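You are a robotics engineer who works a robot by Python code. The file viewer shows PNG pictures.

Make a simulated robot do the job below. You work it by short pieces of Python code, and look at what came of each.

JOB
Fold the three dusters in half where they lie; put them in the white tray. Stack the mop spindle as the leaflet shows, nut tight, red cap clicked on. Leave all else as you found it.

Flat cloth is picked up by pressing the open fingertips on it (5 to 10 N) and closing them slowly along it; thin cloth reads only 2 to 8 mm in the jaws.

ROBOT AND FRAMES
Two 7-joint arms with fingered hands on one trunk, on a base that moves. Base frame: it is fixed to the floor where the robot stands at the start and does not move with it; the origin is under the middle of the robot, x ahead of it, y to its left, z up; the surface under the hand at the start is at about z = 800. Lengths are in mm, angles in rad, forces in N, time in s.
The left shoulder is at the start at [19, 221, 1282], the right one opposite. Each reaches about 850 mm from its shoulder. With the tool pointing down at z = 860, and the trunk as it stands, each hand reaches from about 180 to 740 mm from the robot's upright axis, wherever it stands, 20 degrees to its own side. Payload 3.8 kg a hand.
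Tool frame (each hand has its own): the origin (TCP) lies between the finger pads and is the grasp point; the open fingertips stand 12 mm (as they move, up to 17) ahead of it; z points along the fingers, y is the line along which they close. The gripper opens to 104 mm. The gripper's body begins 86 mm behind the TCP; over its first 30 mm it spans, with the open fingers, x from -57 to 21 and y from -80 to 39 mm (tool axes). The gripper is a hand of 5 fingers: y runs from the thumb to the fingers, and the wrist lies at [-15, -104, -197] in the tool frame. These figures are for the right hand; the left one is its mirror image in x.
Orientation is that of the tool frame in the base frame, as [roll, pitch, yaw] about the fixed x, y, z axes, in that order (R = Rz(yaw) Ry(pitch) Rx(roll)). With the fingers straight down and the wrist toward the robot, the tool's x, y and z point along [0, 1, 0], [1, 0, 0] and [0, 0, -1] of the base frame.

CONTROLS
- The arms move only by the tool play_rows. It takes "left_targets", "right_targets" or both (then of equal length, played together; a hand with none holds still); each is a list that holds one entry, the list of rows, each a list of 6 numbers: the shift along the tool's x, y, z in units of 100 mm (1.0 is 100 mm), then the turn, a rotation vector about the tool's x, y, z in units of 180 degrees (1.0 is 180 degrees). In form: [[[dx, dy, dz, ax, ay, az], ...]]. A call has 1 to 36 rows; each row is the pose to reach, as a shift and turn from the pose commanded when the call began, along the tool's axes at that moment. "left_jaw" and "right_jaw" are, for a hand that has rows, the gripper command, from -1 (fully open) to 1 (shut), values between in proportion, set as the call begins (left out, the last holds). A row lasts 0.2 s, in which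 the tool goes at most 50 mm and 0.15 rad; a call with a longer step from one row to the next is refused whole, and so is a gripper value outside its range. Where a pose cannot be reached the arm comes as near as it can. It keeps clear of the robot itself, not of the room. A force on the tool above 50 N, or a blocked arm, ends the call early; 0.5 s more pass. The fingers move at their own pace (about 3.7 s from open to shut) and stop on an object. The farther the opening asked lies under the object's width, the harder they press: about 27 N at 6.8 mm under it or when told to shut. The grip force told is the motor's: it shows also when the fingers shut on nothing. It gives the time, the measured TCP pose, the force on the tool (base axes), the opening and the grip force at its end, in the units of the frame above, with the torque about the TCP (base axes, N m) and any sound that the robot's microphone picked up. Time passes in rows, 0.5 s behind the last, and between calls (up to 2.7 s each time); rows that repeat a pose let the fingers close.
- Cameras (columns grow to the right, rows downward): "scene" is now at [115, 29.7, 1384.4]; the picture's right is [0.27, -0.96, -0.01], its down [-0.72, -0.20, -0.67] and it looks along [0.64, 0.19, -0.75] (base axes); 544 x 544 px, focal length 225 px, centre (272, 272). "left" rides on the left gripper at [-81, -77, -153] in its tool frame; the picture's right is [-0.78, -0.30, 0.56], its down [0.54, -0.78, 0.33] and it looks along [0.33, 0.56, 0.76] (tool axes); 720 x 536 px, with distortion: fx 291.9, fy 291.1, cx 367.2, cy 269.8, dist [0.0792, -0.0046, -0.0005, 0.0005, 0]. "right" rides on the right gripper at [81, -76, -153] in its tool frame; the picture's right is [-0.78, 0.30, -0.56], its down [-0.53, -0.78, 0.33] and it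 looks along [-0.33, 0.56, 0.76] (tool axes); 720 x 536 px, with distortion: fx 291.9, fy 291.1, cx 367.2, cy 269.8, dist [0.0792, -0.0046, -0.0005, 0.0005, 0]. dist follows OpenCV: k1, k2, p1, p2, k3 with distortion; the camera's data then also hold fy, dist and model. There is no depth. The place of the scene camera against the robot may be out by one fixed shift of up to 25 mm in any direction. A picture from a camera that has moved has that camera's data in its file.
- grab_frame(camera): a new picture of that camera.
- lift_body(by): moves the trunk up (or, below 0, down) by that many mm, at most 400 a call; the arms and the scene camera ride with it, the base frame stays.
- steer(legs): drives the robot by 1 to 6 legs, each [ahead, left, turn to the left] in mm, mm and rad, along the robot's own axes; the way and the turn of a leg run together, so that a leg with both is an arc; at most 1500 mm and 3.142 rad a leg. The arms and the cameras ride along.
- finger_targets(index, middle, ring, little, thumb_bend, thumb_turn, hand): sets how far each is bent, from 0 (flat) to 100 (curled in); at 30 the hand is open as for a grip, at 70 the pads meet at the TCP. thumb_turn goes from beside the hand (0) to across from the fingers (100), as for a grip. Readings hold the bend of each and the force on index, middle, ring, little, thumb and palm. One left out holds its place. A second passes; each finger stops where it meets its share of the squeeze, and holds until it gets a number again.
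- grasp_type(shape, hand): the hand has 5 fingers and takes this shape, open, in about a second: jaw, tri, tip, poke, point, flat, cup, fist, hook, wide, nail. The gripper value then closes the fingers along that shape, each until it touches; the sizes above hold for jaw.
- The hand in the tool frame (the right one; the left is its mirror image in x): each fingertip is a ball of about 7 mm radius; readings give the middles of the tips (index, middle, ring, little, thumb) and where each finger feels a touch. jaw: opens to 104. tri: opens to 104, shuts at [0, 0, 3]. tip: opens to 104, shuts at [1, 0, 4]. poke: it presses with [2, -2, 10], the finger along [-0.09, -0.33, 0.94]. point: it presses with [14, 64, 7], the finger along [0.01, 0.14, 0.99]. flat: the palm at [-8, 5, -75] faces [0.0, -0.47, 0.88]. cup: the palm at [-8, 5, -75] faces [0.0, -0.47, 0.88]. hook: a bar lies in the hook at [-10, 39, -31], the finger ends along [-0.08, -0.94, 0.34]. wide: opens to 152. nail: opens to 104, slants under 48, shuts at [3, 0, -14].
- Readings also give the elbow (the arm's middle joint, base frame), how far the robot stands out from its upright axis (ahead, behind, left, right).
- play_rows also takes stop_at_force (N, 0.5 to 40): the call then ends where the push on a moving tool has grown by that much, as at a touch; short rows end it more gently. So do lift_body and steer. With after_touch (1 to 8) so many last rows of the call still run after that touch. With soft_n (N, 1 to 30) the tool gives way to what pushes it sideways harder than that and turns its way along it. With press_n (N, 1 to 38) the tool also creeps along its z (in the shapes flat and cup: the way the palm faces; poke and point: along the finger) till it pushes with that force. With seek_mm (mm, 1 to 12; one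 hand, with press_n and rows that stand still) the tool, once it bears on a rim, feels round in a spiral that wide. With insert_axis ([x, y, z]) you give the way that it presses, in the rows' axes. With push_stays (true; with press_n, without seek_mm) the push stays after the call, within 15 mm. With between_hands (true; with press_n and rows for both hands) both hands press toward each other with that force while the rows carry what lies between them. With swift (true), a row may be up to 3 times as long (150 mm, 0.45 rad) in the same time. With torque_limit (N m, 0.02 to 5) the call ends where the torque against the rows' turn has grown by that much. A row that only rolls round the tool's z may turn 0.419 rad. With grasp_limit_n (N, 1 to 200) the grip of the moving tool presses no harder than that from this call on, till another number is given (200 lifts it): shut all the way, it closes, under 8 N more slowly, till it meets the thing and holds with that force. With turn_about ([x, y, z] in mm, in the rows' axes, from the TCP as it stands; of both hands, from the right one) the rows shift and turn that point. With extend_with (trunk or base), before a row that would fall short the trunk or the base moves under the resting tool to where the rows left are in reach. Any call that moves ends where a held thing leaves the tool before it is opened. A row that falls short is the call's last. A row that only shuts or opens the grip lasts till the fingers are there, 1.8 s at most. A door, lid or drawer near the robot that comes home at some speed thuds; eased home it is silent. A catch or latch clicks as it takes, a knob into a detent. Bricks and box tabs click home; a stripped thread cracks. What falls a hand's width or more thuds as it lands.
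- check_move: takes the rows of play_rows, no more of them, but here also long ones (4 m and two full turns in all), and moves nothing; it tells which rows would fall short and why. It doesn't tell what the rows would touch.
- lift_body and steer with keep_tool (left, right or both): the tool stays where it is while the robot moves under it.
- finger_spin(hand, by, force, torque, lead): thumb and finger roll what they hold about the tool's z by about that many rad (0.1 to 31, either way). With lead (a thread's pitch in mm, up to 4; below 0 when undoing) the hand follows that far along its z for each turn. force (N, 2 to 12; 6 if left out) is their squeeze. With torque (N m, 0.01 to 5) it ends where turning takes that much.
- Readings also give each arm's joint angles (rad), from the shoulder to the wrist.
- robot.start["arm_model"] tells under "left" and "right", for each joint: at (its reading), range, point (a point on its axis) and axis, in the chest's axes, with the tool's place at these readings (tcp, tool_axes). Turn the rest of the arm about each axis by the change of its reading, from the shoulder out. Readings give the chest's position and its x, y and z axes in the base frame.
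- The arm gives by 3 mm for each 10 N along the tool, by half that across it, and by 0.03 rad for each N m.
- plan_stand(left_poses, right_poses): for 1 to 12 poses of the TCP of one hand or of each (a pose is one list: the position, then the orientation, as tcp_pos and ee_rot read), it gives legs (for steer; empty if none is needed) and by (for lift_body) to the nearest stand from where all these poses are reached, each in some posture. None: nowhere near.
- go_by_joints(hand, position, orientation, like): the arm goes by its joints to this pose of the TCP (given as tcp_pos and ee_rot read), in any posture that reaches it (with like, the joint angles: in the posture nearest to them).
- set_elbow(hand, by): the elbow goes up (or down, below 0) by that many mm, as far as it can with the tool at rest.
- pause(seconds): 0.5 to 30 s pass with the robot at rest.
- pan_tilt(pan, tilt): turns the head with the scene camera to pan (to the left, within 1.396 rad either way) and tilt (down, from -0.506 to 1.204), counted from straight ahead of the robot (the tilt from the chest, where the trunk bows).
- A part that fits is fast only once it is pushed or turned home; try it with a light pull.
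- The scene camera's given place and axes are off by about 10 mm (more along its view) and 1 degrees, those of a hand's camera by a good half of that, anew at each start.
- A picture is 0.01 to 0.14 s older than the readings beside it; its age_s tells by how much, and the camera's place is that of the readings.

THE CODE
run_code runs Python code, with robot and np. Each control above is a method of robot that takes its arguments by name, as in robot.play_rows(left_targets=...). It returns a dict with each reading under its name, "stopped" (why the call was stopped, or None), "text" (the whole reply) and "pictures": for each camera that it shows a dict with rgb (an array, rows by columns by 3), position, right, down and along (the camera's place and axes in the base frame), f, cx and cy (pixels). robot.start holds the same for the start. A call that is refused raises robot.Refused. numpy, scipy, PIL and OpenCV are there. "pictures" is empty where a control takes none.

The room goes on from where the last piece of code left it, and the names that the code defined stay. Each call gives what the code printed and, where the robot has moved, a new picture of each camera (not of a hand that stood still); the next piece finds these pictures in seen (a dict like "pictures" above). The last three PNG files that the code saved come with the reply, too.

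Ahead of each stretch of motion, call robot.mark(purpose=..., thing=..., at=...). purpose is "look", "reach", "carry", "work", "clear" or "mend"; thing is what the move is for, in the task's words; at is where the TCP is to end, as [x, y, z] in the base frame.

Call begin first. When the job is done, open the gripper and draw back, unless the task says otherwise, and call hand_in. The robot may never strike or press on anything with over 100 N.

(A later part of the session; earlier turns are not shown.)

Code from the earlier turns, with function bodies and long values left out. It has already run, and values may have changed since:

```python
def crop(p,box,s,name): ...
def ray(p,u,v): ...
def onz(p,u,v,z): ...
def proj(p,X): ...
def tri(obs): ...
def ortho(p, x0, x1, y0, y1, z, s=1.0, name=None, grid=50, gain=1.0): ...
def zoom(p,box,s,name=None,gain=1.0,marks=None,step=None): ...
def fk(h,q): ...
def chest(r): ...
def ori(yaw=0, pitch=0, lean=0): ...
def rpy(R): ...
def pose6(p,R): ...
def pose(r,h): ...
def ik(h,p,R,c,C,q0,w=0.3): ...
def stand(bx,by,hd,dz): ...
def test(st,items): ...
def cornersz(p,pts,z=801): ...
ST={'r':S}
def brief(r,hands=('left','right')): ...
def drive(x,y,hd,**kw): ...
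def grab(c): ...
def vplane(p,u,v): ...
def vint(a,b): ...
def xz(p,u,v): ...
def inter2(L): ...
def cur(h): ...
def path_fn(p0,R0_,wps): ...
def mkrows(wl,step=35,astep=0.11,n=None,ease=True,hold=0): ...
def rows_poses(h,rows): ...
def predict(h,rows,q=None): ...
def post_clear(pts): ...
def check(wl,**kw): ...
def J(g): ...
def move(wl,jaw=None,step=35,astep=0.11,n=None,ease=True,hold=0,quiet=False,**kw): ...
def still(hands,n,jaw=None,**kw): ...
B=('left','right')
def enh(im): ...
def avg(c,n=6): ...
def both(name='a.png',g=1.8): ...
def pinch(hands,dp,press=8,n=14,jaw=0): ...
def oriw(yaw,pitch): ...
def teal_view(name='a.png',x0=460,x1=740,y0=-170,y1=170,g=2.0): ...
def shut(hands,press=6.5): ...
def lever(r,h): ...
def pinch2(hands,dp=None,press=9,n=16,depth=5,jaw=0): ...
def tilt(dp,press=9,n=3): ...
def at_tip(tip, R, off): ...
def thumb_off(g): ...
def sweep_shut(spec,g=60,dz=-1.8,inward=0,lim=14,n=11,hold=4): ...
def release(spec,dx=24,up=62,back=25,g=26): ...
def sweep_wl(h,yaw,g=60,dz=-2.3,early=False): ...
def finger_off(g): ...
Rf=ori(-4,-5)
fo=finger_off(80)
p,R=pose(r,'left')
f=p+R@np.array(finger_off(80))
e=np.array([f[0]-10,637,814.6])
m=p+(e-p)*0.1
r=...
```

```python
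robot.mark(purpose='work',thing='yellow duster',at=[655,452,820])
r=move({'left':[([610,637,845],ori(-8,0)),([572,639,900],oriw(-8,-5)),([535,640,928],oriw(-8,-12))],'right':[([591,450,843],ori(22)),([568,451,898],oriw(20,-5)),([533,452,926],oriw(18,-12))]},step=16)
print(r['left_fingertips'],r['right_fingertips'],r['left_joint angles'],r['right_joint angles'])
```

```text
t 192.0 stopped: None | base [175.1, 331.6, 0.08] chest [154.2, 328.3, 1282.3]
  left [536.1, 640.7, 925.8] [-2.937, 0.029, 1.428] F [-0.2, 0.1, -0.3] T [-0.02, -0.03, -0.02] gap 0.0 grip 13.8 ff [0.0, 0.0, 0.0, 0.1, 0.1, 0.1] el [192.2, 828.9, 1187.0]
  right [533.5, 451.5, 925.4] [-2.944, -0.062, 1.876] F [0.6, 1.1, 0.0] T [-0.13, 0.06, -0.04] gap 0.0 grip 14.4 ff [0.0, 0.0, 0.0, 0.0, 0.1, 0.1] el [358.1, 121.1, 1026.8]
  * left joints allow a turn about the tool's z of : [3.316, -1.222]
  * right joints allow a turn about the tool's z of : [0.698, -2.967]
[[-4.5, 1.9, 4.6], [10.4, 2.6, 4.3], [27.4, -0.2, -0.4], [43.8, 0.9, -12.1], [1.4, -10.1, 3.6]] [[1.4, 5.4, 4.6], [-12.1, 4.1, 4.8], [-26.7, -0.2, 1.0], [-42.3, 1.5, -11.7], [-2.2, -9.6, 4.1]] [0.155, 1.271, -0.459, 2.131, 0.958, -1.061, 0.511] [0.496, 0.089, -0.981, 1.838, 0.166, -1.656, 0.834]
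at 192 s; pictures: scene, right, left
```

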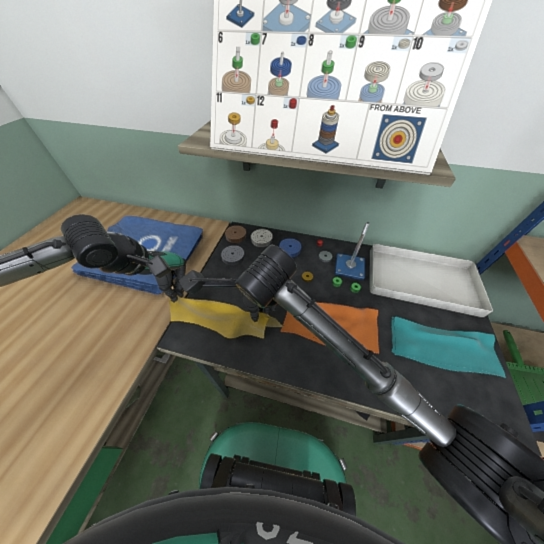

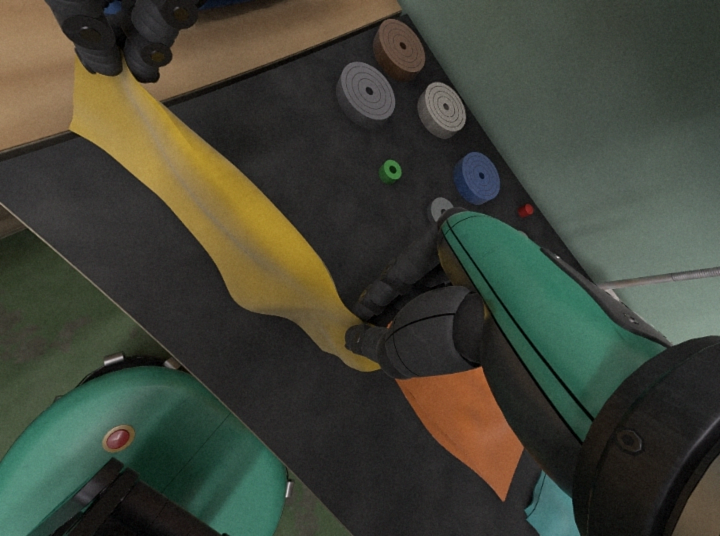

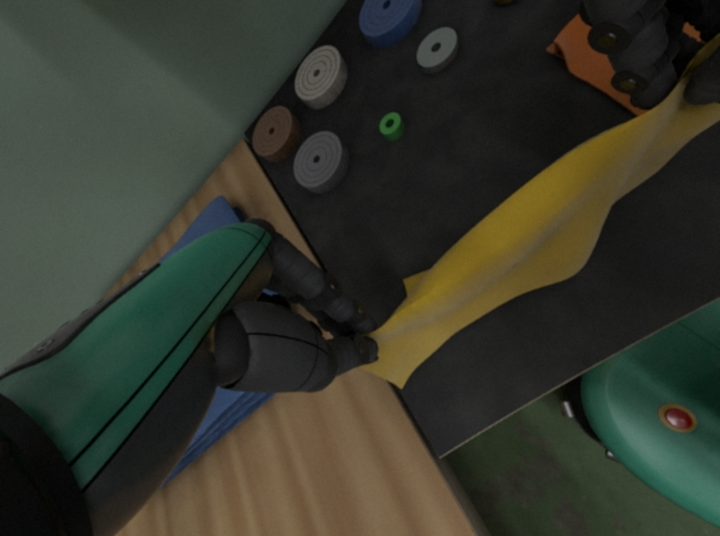

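```python
r=move({'left':[([545,643,895],oriw(-8,-18)),([588,643,850],oriw(-8,-18)),([636,643,826],oriw(-8,-15)),([657,643,822],oriw(-8,-12))],
        'right':[([543,451,893],oriw(18,-18)),([586,451,848],oriw(18,-18)),([634,451,824],oriw(18,-15)),([655,451,820],oriw(18,-12))]},step=14)
pl,pr=teal_view(x0=480,x1=780,y0=380,y1=720,g=1.6)
zoom(grab('scene'),(160,260,300,360),7,'b.png',1.5)
```

```text
t 197.3 stopped: None | base [175.1, 331.6, 0.08] chest [154.3, 327.7, 1282.4]
  left [656.5, 643.7, 823.0] [-2.932, 0.021, 1.432] F [-0.4, 0.1, 0.3] T [-0.01, -0.03, 0.0] gap 0.0 grip 14.1 ff [0.0, 0.1, 0.1, 0.1, 0.1, 0.0] el [282.0, 746.8, 1090.1]
  right [655.0, 451.2, 819.4] [-2.946, -0.065, 1.881] F [0.4, 1.5, 0.5] T [-0.2, 0.06, -0.05] gap 0.0 grip 14.3 ff [0.0, 0.0, 0.0, 0.0, 0.0, 0.0] el [387.9, 154.9, 1051.1]
  * left joints allow a turn about the tool's z of : [1.222, -2.094]
  * right joints allow a turn about the tool's z of : [0.698, -1.222]
at 197 s; pictures: scene, right, left, a.png, b.png
```

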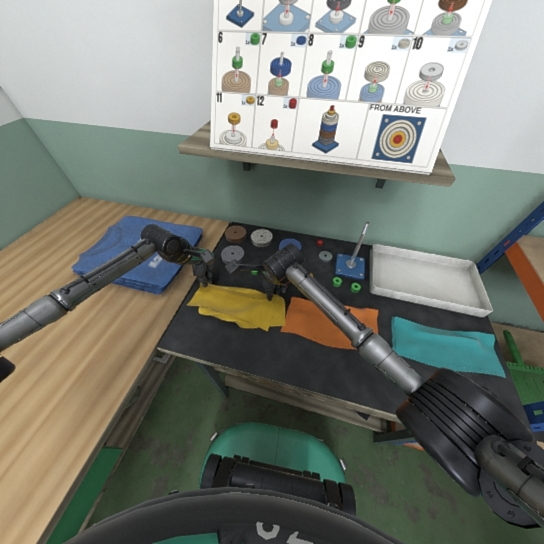

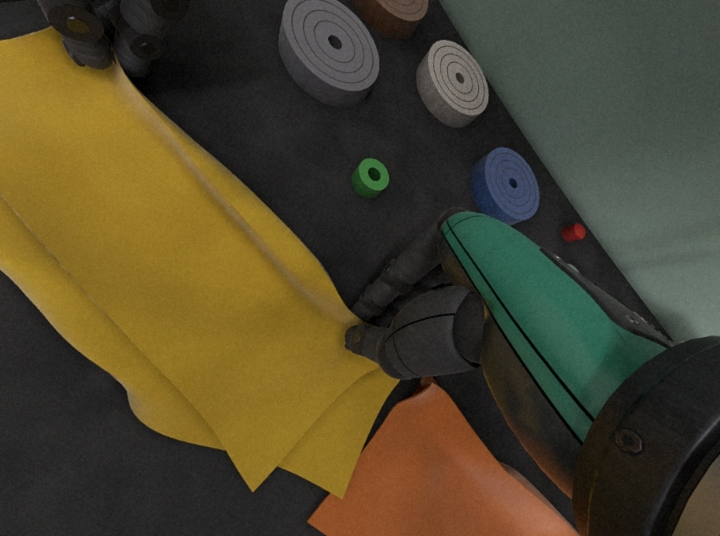

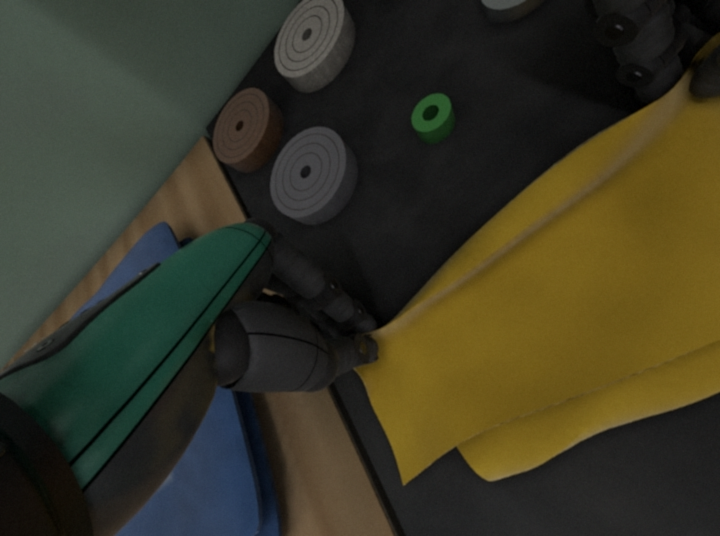

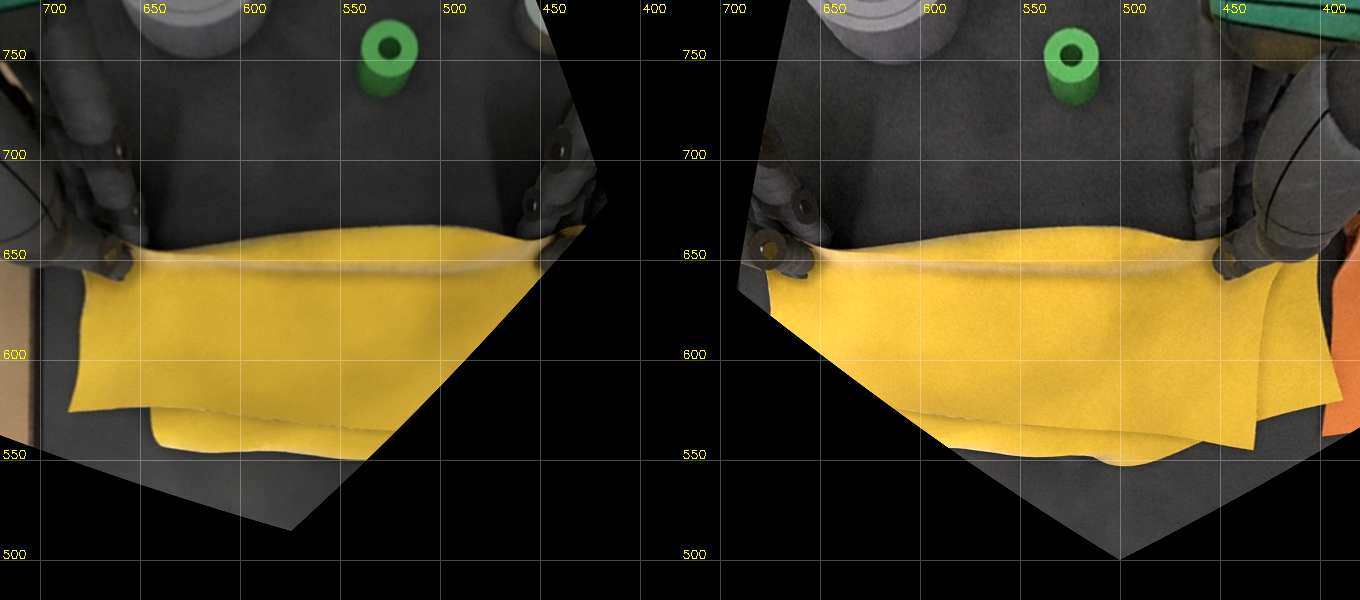

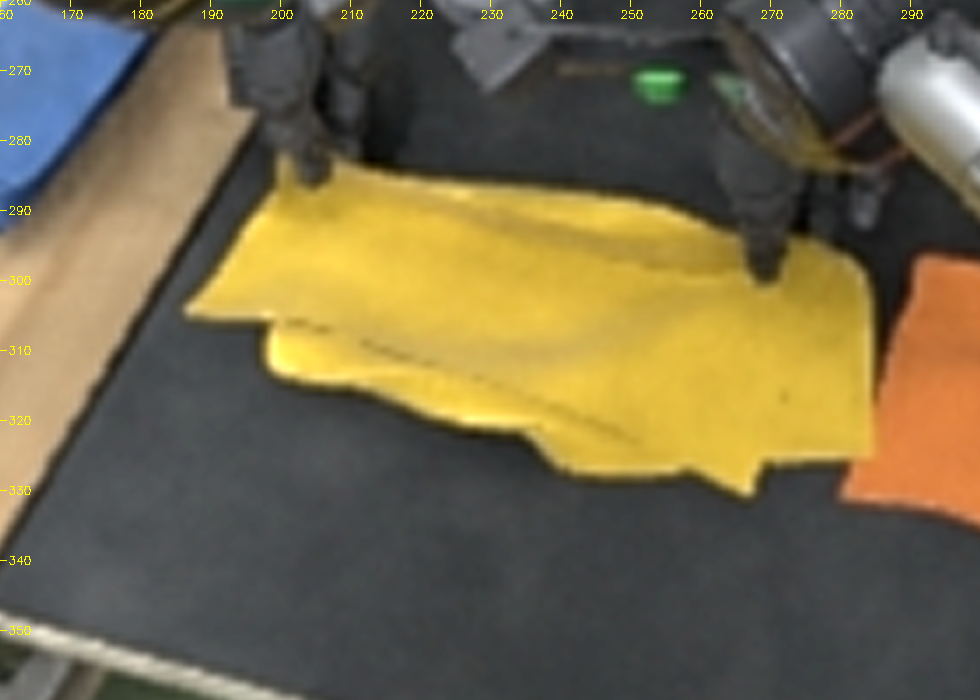

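```python
r=move({'left':[([676,653,823],oriw(-8,-12))],'right':[([668,461,820],oriw(18,-12))]},step=10,quiet=True)
r=release({'left':-8,'right':18},dx=20,up=50,back=55)
pl,pr=teal_view(x0=480,x1=780,y0=380,y1=720,g=1.6)
zoom(grab('scene'),(160,260,300,360),7,'b.png',1.5)
```

```text
t 201.6 stopped: None | base [175.1, 331.6, 0.08] chest [153.8, 327.6, 1282.4]
  left [640.7, 652.5, 872.7] [-3.108, 0.005, 1.438] F [-0.2, -0.1, -0.3] T [0.01, -0.04, 0.01] gap 26.7 grip 0.0 ff [0.0, 0.0, 0.1, 0.1, 0.0, 0.0] el [235.0, 781.9, 1110.0]
  right [633.0, 460.7, 869.8] [-3.113, -0.016, 1.881] F [0.4, 0.4, -0.1] T [-0.04, 0.05, 0.0] gap 27.2 grip 0.1 ff [0.1, 0.1, 0.0, 0.1, 0.0, 0.1] el [421.0, 107.9, 1075.9]
  * left joints allow a turn about the tool's z of : [2.269, -3.316]
  * right joints allow a turn about the tool's z of : [1.047, -1.92]
at 202 s; pictures: scene, right, left, a.png, b.png
```

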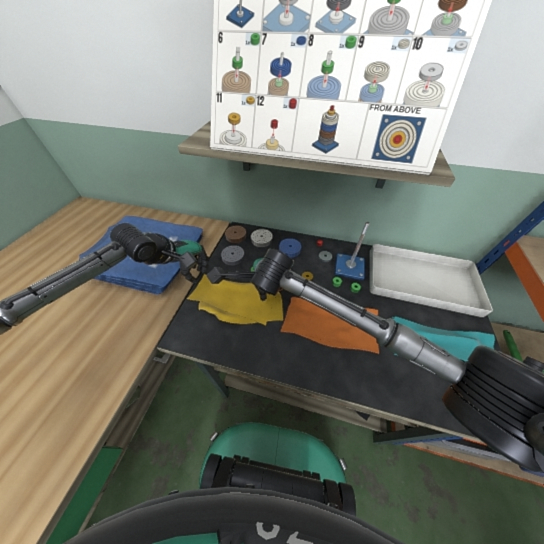

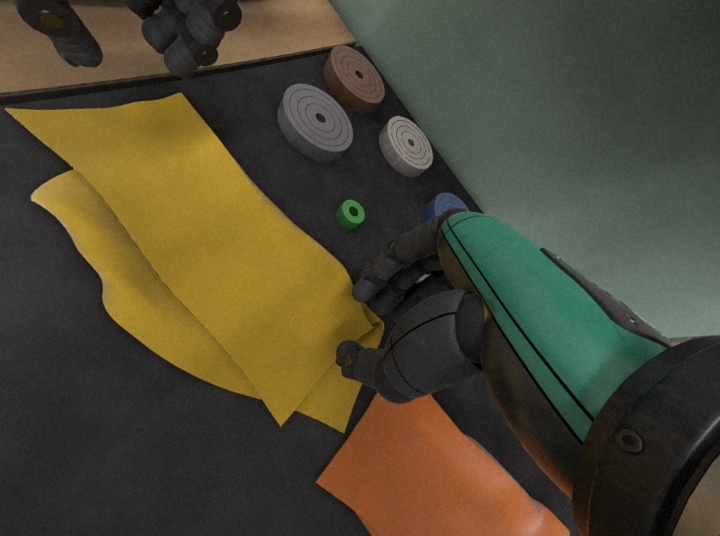

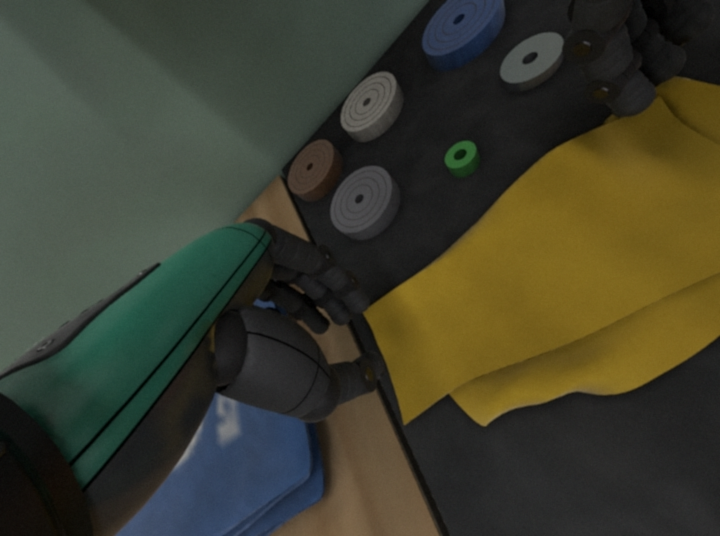

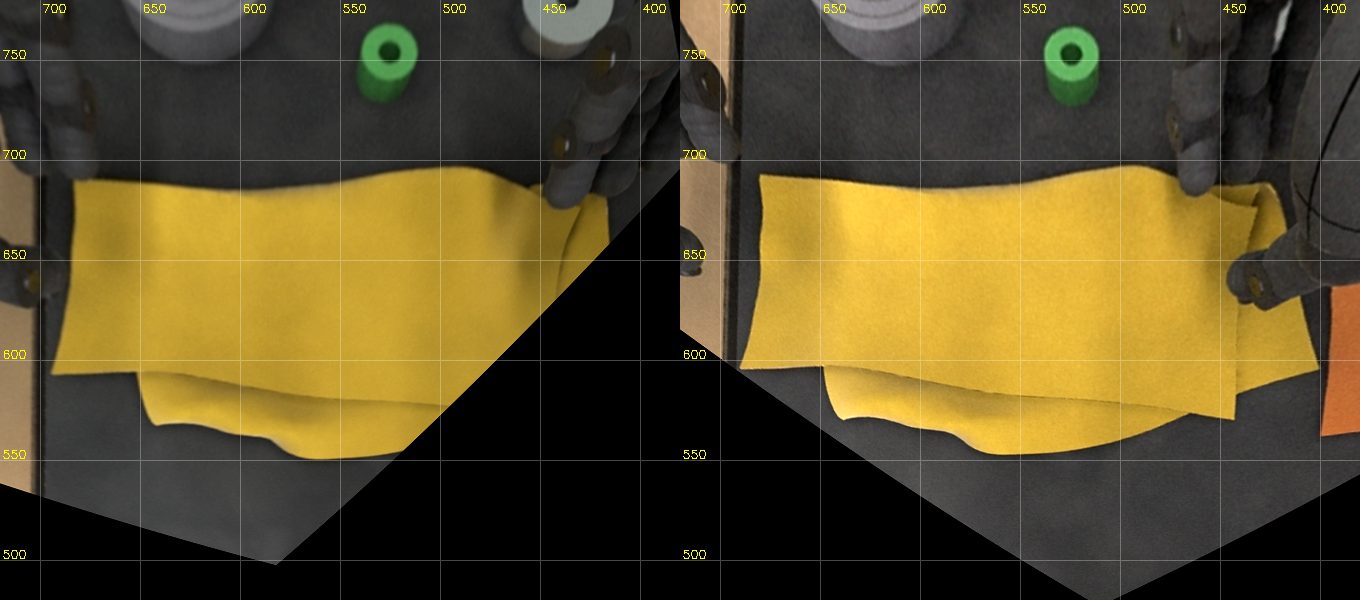

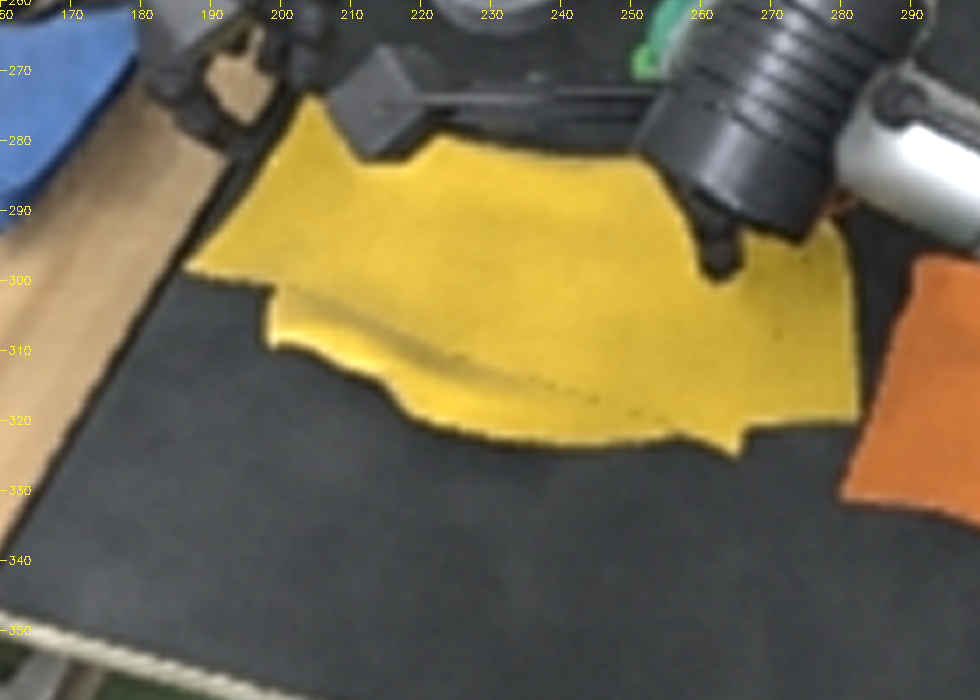

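```python
robot.mark(purpose='mend',thing='yellow duster',at=[608,430,814])
Rl=ori(-10,14);Rr=ori(18,14);to26=thumb_off(26)
r=move({'left':[(at_tip([614,640,835],Rl,to26),Rl),(at_tip([612,632,812],Rl,to26),Rl)],'right':[(at_tip([596,462,833],Rr,to26),Rr),(at_tip([592,462,810],Rr,to26),Rr)]},step=14,quiet=True)
r=still(B,4,press_n=2.5)
pL=pose(r,'left')[0];pR=pose(r,'right')[0]
r=move({'left':[(pL+[-16,-21,0],Rl)],'right':[(pR+[-3,-22,0],Rr)]},step=8,press_n=2.5)
pl,pr=teal_view(x0=480,x1=780,y0=370,y1=710,g=1.6)
```

```text
t 204.8 stopped: None | base [175.0, 331.6, 0.08] chest [153.3, 327.7, 1281.8]
  left [630.8, 628.8, 818.1] [2.901, 0.007, 1.393] F [-1.9, 0.0, 4.5] T [0.02, 0.08, 0.02] gap 26.4 grip 0.1 ff [0.0, 0.0, 0.1, 0.0, 0.1, 0.0] el [189.0, 768.1, 1083.0]
  right [609.2, 468.1, 817.0] [2.899, 0.003, 1.891] F [-0.7, -0.3, 1.6] T [0.04, 0.06, 0.05] gap 27.8 grip 0.1 ff [0.0, 0.0, 0.1, 0.0, 0.0, 0.0] el [386.9, 95.8, 1046.0]
  * left_mean force : [-0.9, 0.11, 1.83]
  * right_mean force : [-0.51, -0.48, 1.93]
  * left joints allow a turn about the tool's z of : [0.349, -2.269]
  * right joints allow a turn about the tool's z of : [0.873, -1.222]
t 206.1 stopped: None | base [175.1, 331.6, 0.08] chest [154.0, 328.4, 1282.0]
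  left [616.7, 608.4, 817.0] [2.892, -0.005, 1.399] F [1.4, 1.3, 2.6] T [0.04, -0.03, -0.02] gap 27.3 grip 0.0 ff [0.1, 0.0, 0.0, 0.0, 0.1, 0.0] el [173.0, 756.0, 1070.1]
  right [607.5, 446.9, 816.5] [2.896, 0.0, 1.882] F [0.2, 1.6, 4.3] T [0.06, 0.06, 0.01] gap 25.9 grip 0.0 ff [0.0, 0.1, 0.1, 0.0, 0.1, 0.0] el [381.8, 75.0, 1045.0]
  * left joints allow a turn about the tool's z of : [0.349, -1.396]
  * right joints allow a turn about the tool's z of : [1.047, -1.396]
at 206 s; pictures: scene, right, left, a.png
```

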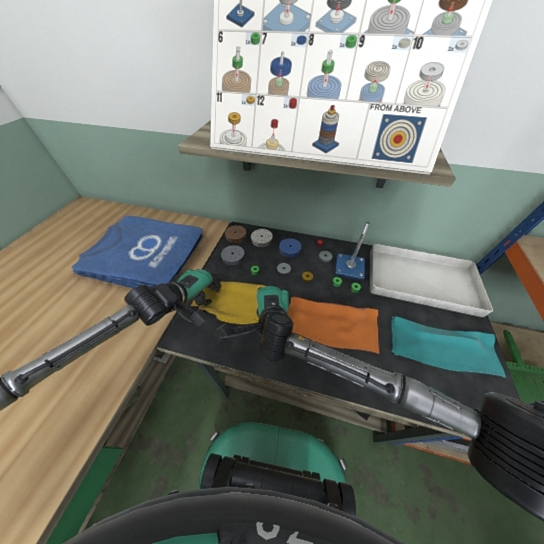

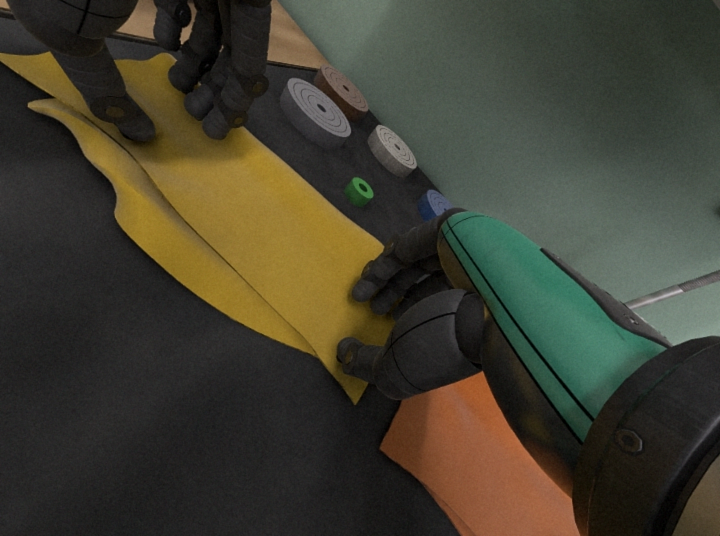

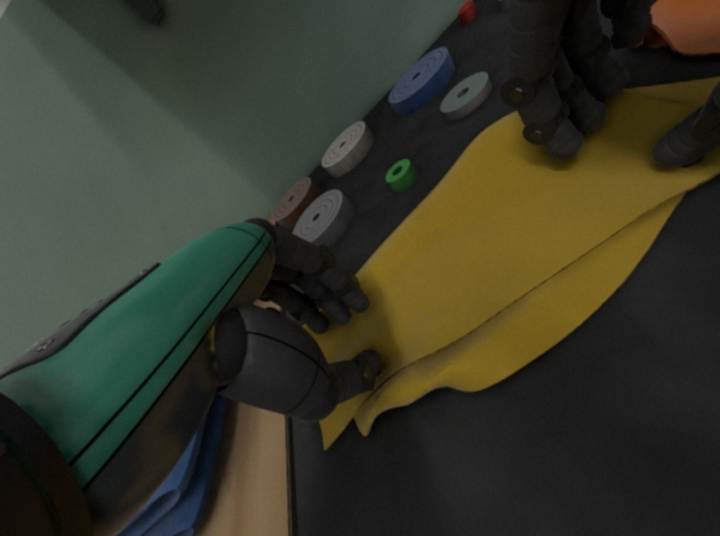

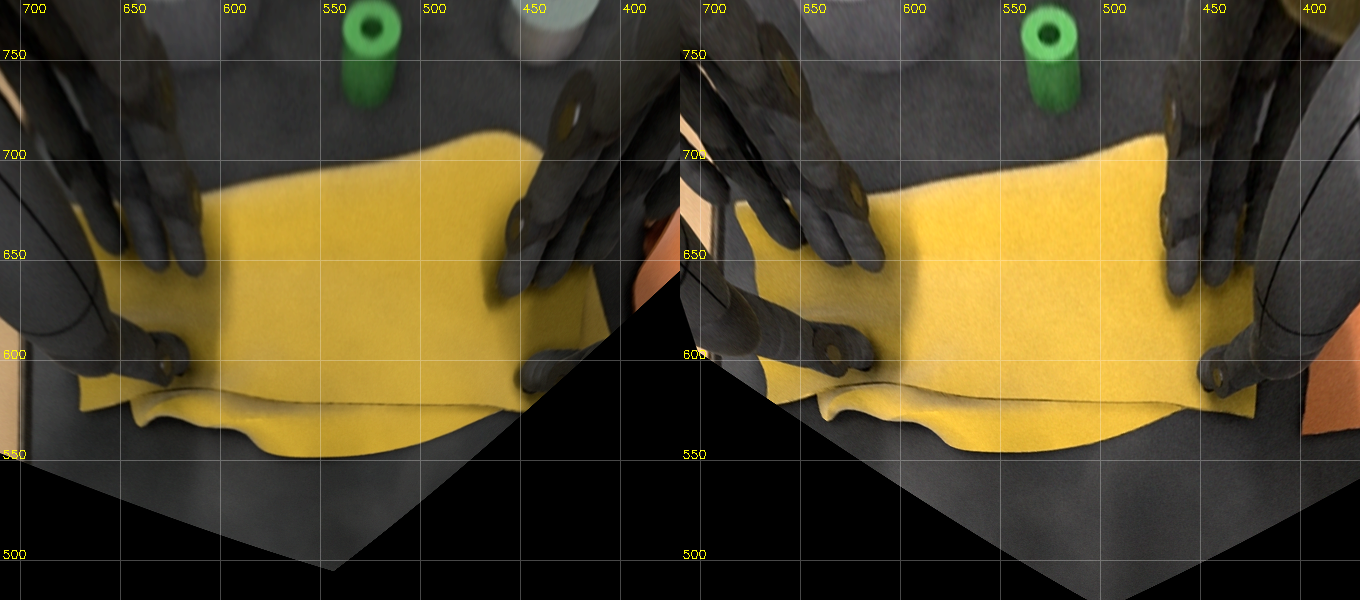

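```python
pL=pose(r,'left')[0];pR=pose(r,'right')[0]
r=move({'left':[(pL+[-15,-21,0],Rl)],'right':[(pR+[-11,-20,0],Rr)]},step=8,press_n=2.5,quiet=True)
pL=pose(r,'left')[0];pR=pose(r,'right')[0]
r=move({'left':[(pL+[2,2,25],Rl),([650,625,868],ori(-10,3))],'right':[(pR+[2,0,25],Rr),([650,445,866],ori(18,3))]},step=18)
pl,pr=teal_view(x0=480,x1=780,y0=370,y1=710,g=1.6)
zoom(grab('scene'),(160,260,300,360),7,'b.png',1.5)
```

```text
t 209.2 stopped: None | base [175.1, 331.6, 0.08] chest [154.0, 327.6, 1282.3]
  left [648.4, 624.2, 864.2] [3.094, 0.002, 1.394] F [-0.3, -0.1, 0.2] T [0.03, 0.0, 0.01] gap 26.3 grip 0.0 ff [0.1, 0.0, 0.0, 0.1, 0.1, 0.0] el [231.0, 768.1, 1092.0]
  right [649.1, 444.2, 863.6] [3.093, -0.003, 1.887] F [0.2, 0.3, -0.4] T [-0.05, 0.01, -0.03] gap 26.9 grip 0.0 ff [0.1, 0.0, 0.1, 0.0, 0.1, 0.1] el [418.7, 91.1, 1075.1]
  * left joints allow a turn about the tool's z of : [2.967, -3.491]
  * right joints allow a turn about the tool's z of : [1.222, -2.094]
at 209 s; pictures: scene, right, left, a.png, b.png
```

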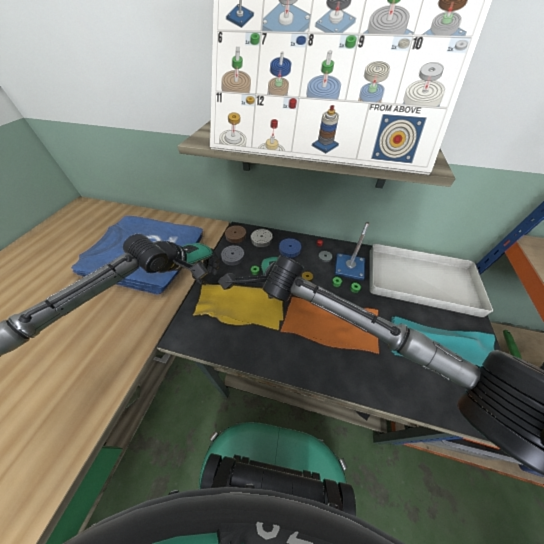

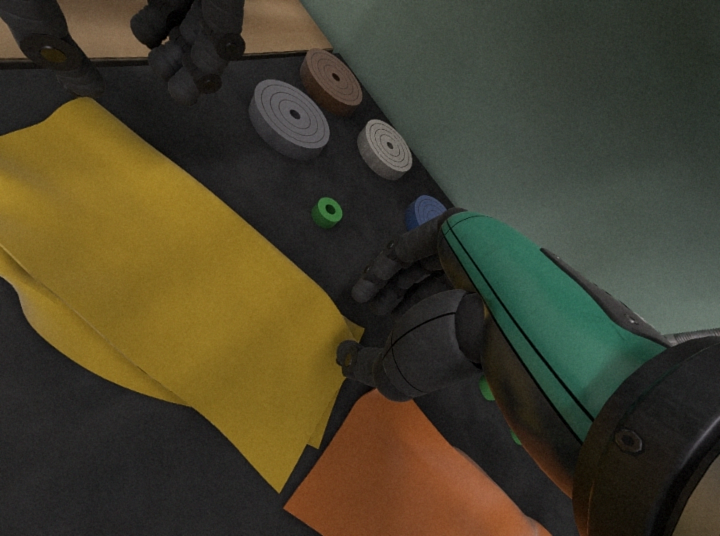

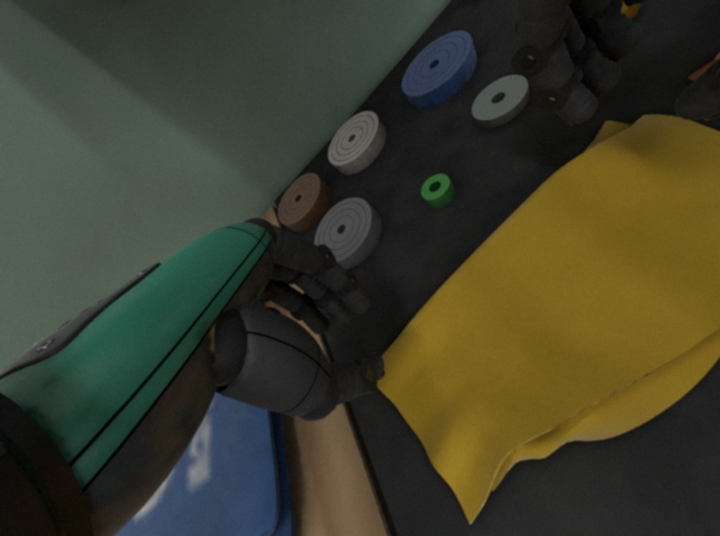

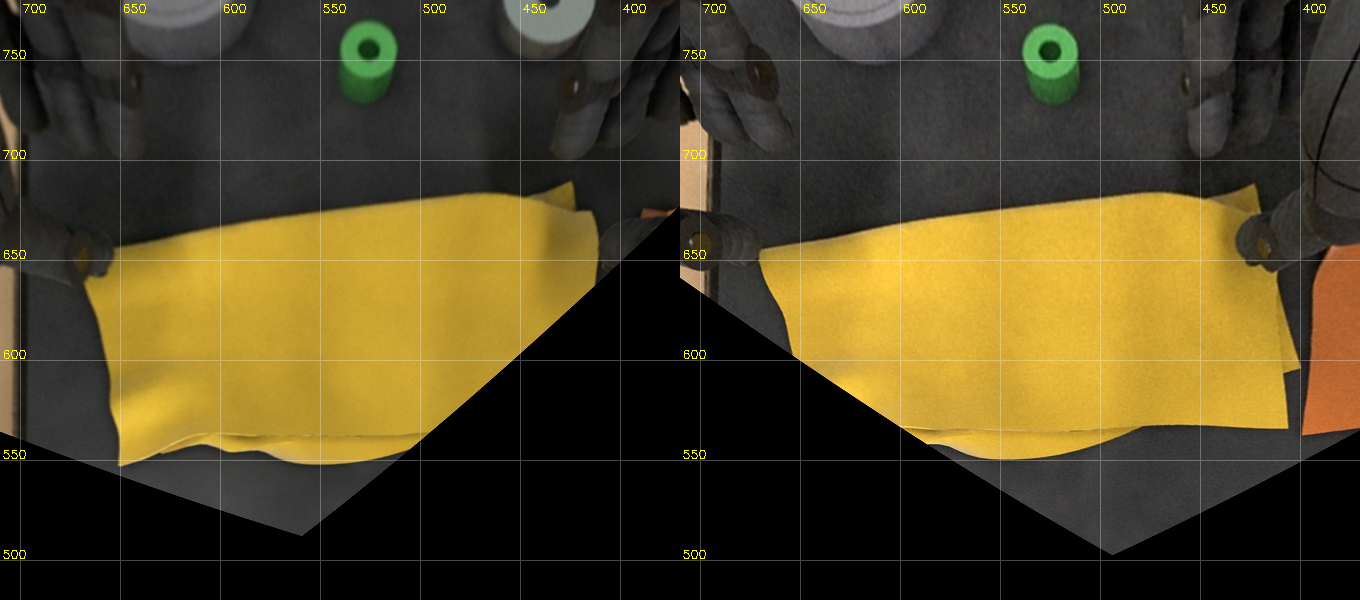

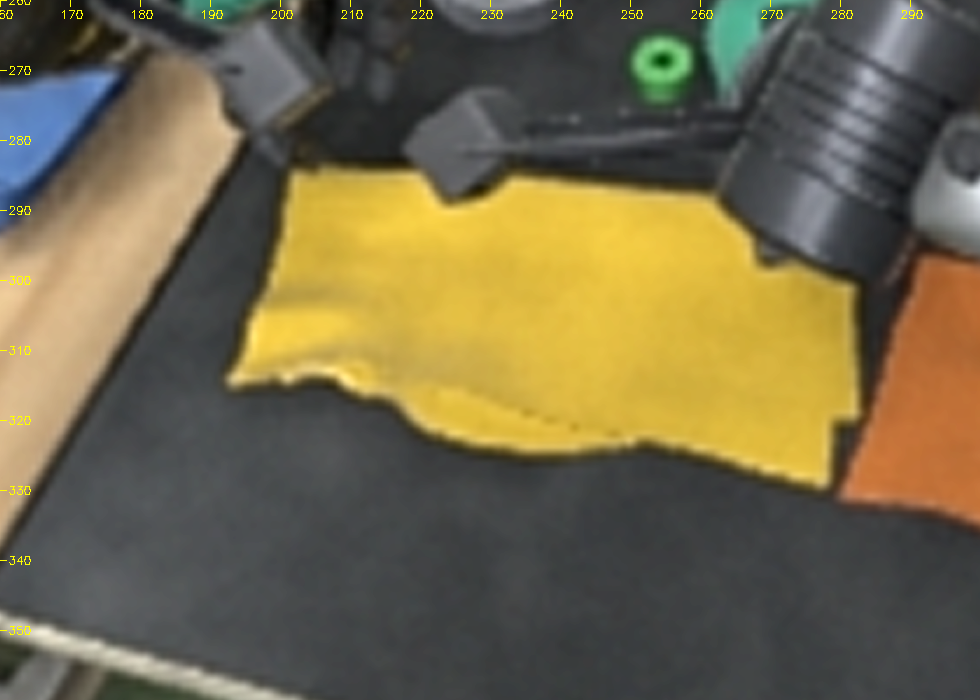

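```python
robot.mark(purpose='reach',thing='yellow duster',at=[658,445,813])
Rl=ori(-12,1.5);Rr=ori(16,5);to46=thumb_off(46)
r=move({'left':[(at_tip([630,620,835],Rl,to46),Rl),(at_tip([629,621,813],Rl,to46),Rl)],'right':[(at_tip([624,440,833],Rr,to46),Rr),(at_tip([622,440,810],Rr,to46),Rr)]},jaw=46,step=12,quiet=True)
r=still(B,3,press_n=3)
pL=pose(r,'left')[0];pR=pose(r,'right')[0]
r=move({'left':[(pL,Rl)],'right':[(pR+[27,0,0],Rr)]},step=8,press_n=3)
print(lever(r,'left'),lever(r,'right'))
pl,pr=teal_view(x0=480,x1=780,y0=370,y1=710,g=1.6)
both('b.png')
```

```text
t 211.8 stopped: None | base [175.1, 331.6, 0.08] chest [153.8, 327.7, 1282.4]
  left [658.5, 614.7, 814.2] [3.116, 0.002, 1.36] F [0.0, -0.1, 2.0] T [0.03, 0.08, 0.01] gap 44.2 grip 0.1 ff [0.0, 0.0, 0.1, 0.0, 0.1, 0.1] el [246.1, 747.0, 1073.9]
  right [650.5, 448.2, 814.1] [3.058, 0.002, 1.853] F [0.2, -0.1, 2.5] T [-0.02, 0.12, 0.01] gap 45.9 grip 0.1 ff [0.1, 0.1, 0.0, 0.0, 0.0, 0.1] el [404.9, 104.9, 1060.9]
  * left_mean force : [0.09, -0.17, 0.44]
  * right_mean force : [0.24, 0.0, 1.53]
  * left joints allow a turn about the tool's z of : [1.745, -2.793]
  * right joints allow a turn about the tool's z of : [0.873, -1.92]
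t 213.0 stopped: None | base [175.1, 331.6, 0.08] chest [153.9, 327.8, 1282.3]
  left [658.3, 614.6, 814.0] [3.117, 0.002, 1.36] F [-0.1, -0.1, 2.9] T [0.03, 0.1, 0.01] gap 44.5 grip 0.1 ff [0.1, 0.1, 0.0, 0.0, 0.0, 0.0] el [246.1, 747.0, 1073.9]
  right [678.1, 447.0, 814.6] [3.056, 0.0, 1.851] F [-0.4, 0.1, 1.3] T [0.01, 0.11, 0.0] gap 46.1 grip 0.1 ff [0.0, 0.0, 0.0, 0.0, 0.1, 0.1] el [413.0, 115.0, 1066.9]
  * left joints allow a turn about the tool's z of : [1.745, -2.793]
  * right joints allow a turn about the tool's z of : [0.873, -0.873]
-35.877038657391886 -79.18799284179337
at 213 s; pictures: scene, right, left, a.png, b.png
```

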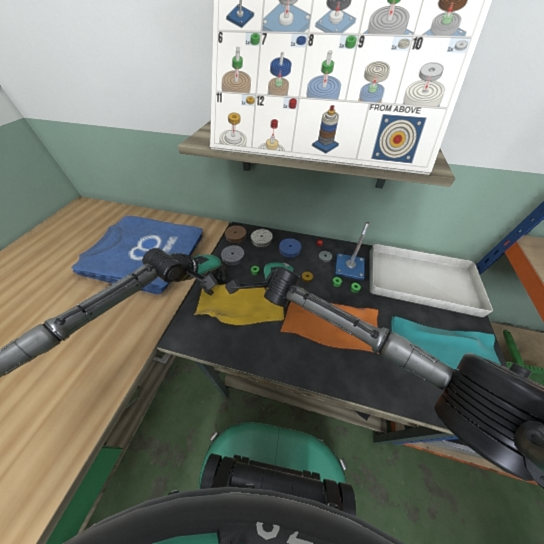

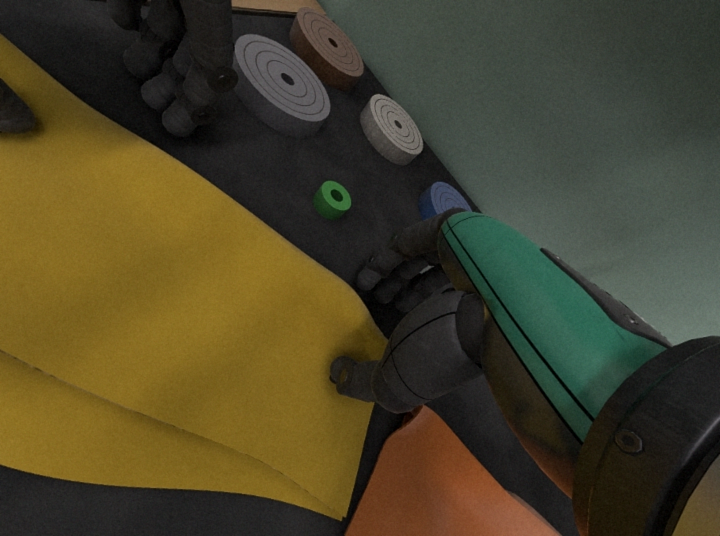

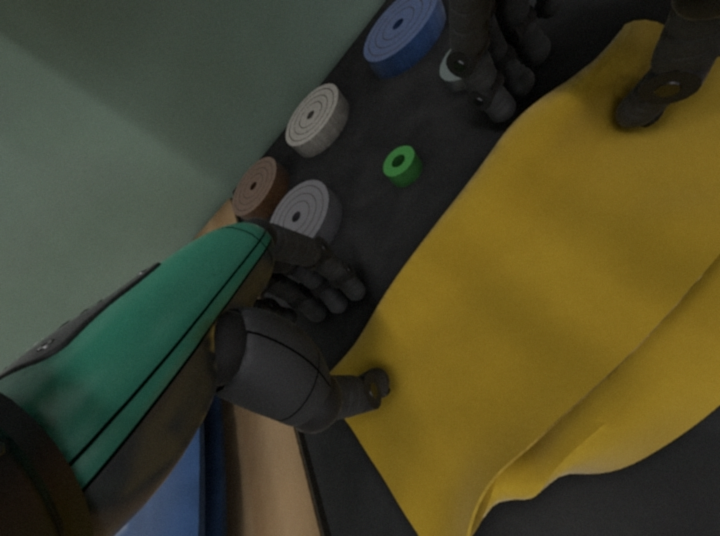

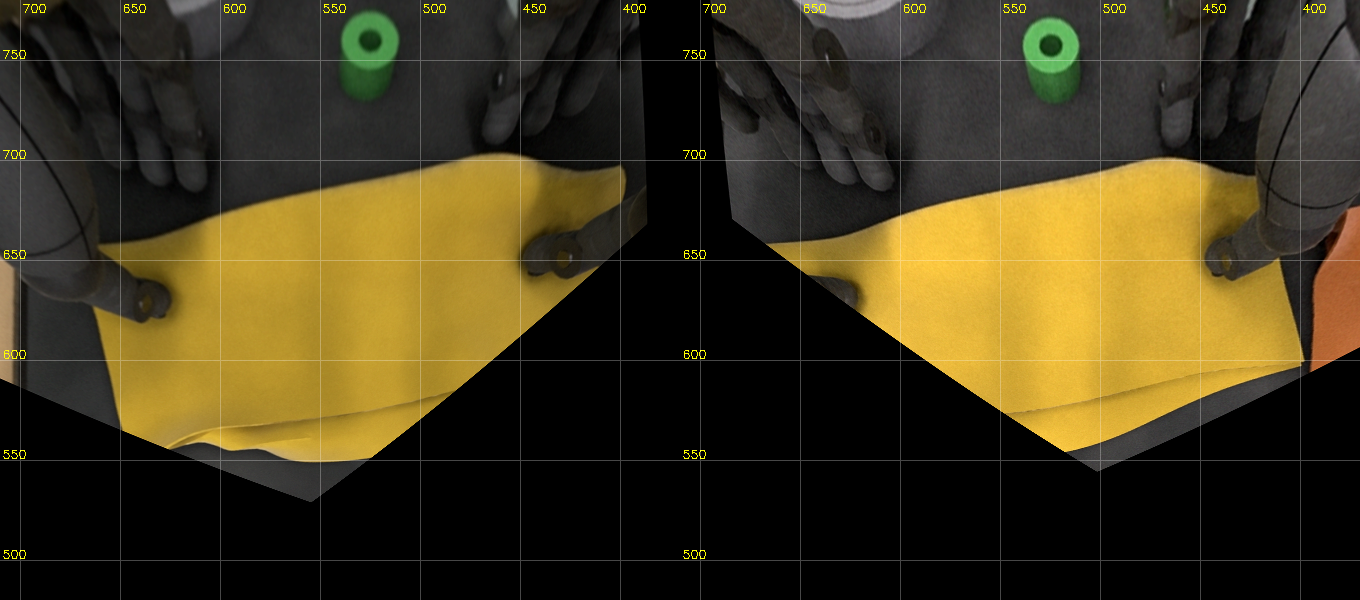

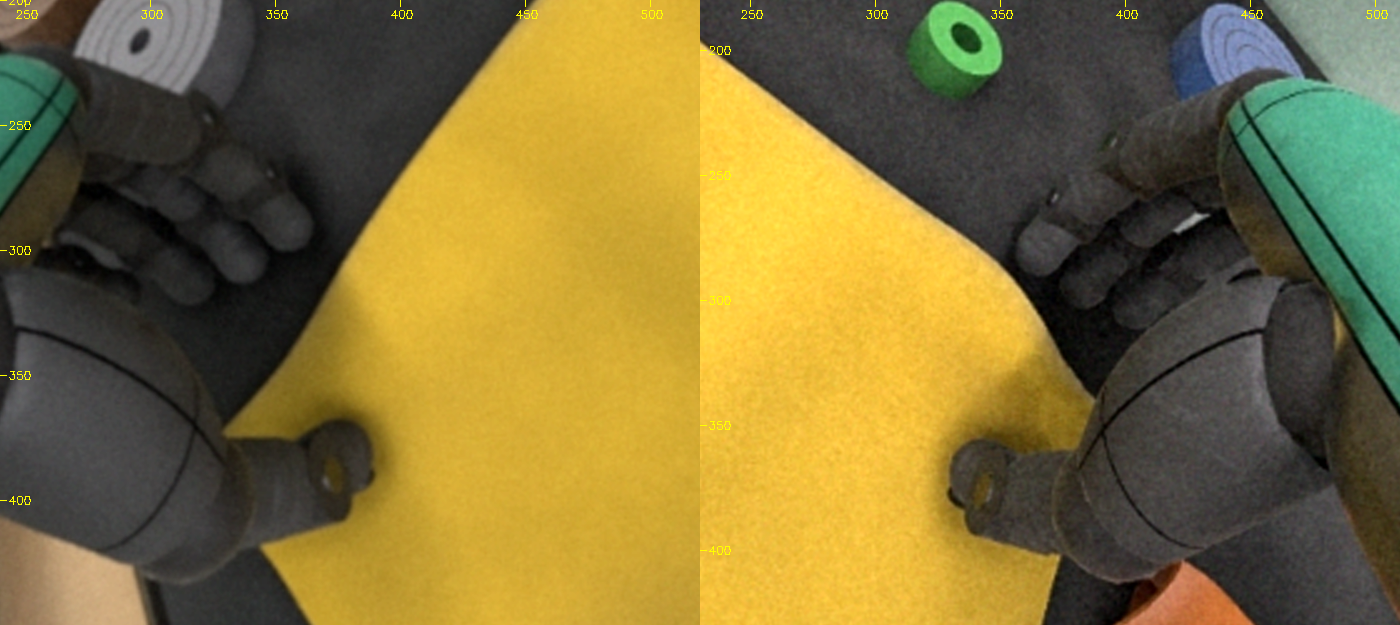

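```python
def crease_wl(h,yaw,g,dz):
    p,R=pose(ST['r'],h);yd=ori(yaw)[:,1]
    th=p+R@np.array(thumb_off(g));e=np.array([th[0],th[1],0])+yd*9;e[2]=p[2]+dz
    m=p+(e-p)*0.12;m[2]=p[2]+dz
    return [(m,ori(yaw,0.3)),(e,ori(yaw,0.5))]
r=move({'left':crease_wl('left',-12,45,-0.9),'right':crease_wl('right',16,46,-2.6)},jaw=0,n=8,ease=False,hold=4,grasp_limit_n=14)
print(r['left_fingertips'],r['right_fingertips'])
pl,pr=teal_view(x0=480,x1=780,y0=370,y1=710,g=1.6)
both('b.png')
```

```text
t 215.9 stopped: None | base [175.1, 331.6, 0.08] chest [154.1, 327.7, 1282.4]
  left [639.6, 617.8, 814.0] [3.126, 0.0, 1.36] F [1.9, -1.4, 3.8] T [0.02, 0.0, -0.02] gap 0.0 grip 14.5 ff [0.0, 0.3, 0.0, 0.1, 0.0, 0.0] el [232.0, 756.0, 1077.9]
  right [658.7, 442.7, 812.6] [3.126, -0.001, 1.847] F [2.6, 2.3, 3.4] T [-0.04, -0.06, -0.01] gap 0.0 grip 13.5 ff [0.0, 0.1, 0.0, 0.1, 0.0, 0.0] el [410.0, 110.9, 1064.9]
  * left_mean force : [1.42, -0.63, 4.62]
  * left_touch : [None, [8.1, 2.6, 14.0], None, None, None]
  * right_mean force : [2.58, 1.92, 3.37]
  * left joints allow a turn about the tool's z of : [2.094, -3.142]
  * right joints allow a turn about the tool's z of : [0.873, -1.745]
[[-5.8, 1.8, 4.0], [12.7, 3.9, 6.5], [28.0, -0.5, -0.1], [41.6, 1.4, -12.5], [1.0, -4.8, 3.3]] [[9.2, 5.2, 4.7], [-10.8, 5.4, 4.8], [-26.2, 0.1, 0.0], [-43.4, 2.7, -11.9], [0.5, -7.3, 3.8]]
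at 216 s; pictures: scene, right, left, a.png, b.png
```

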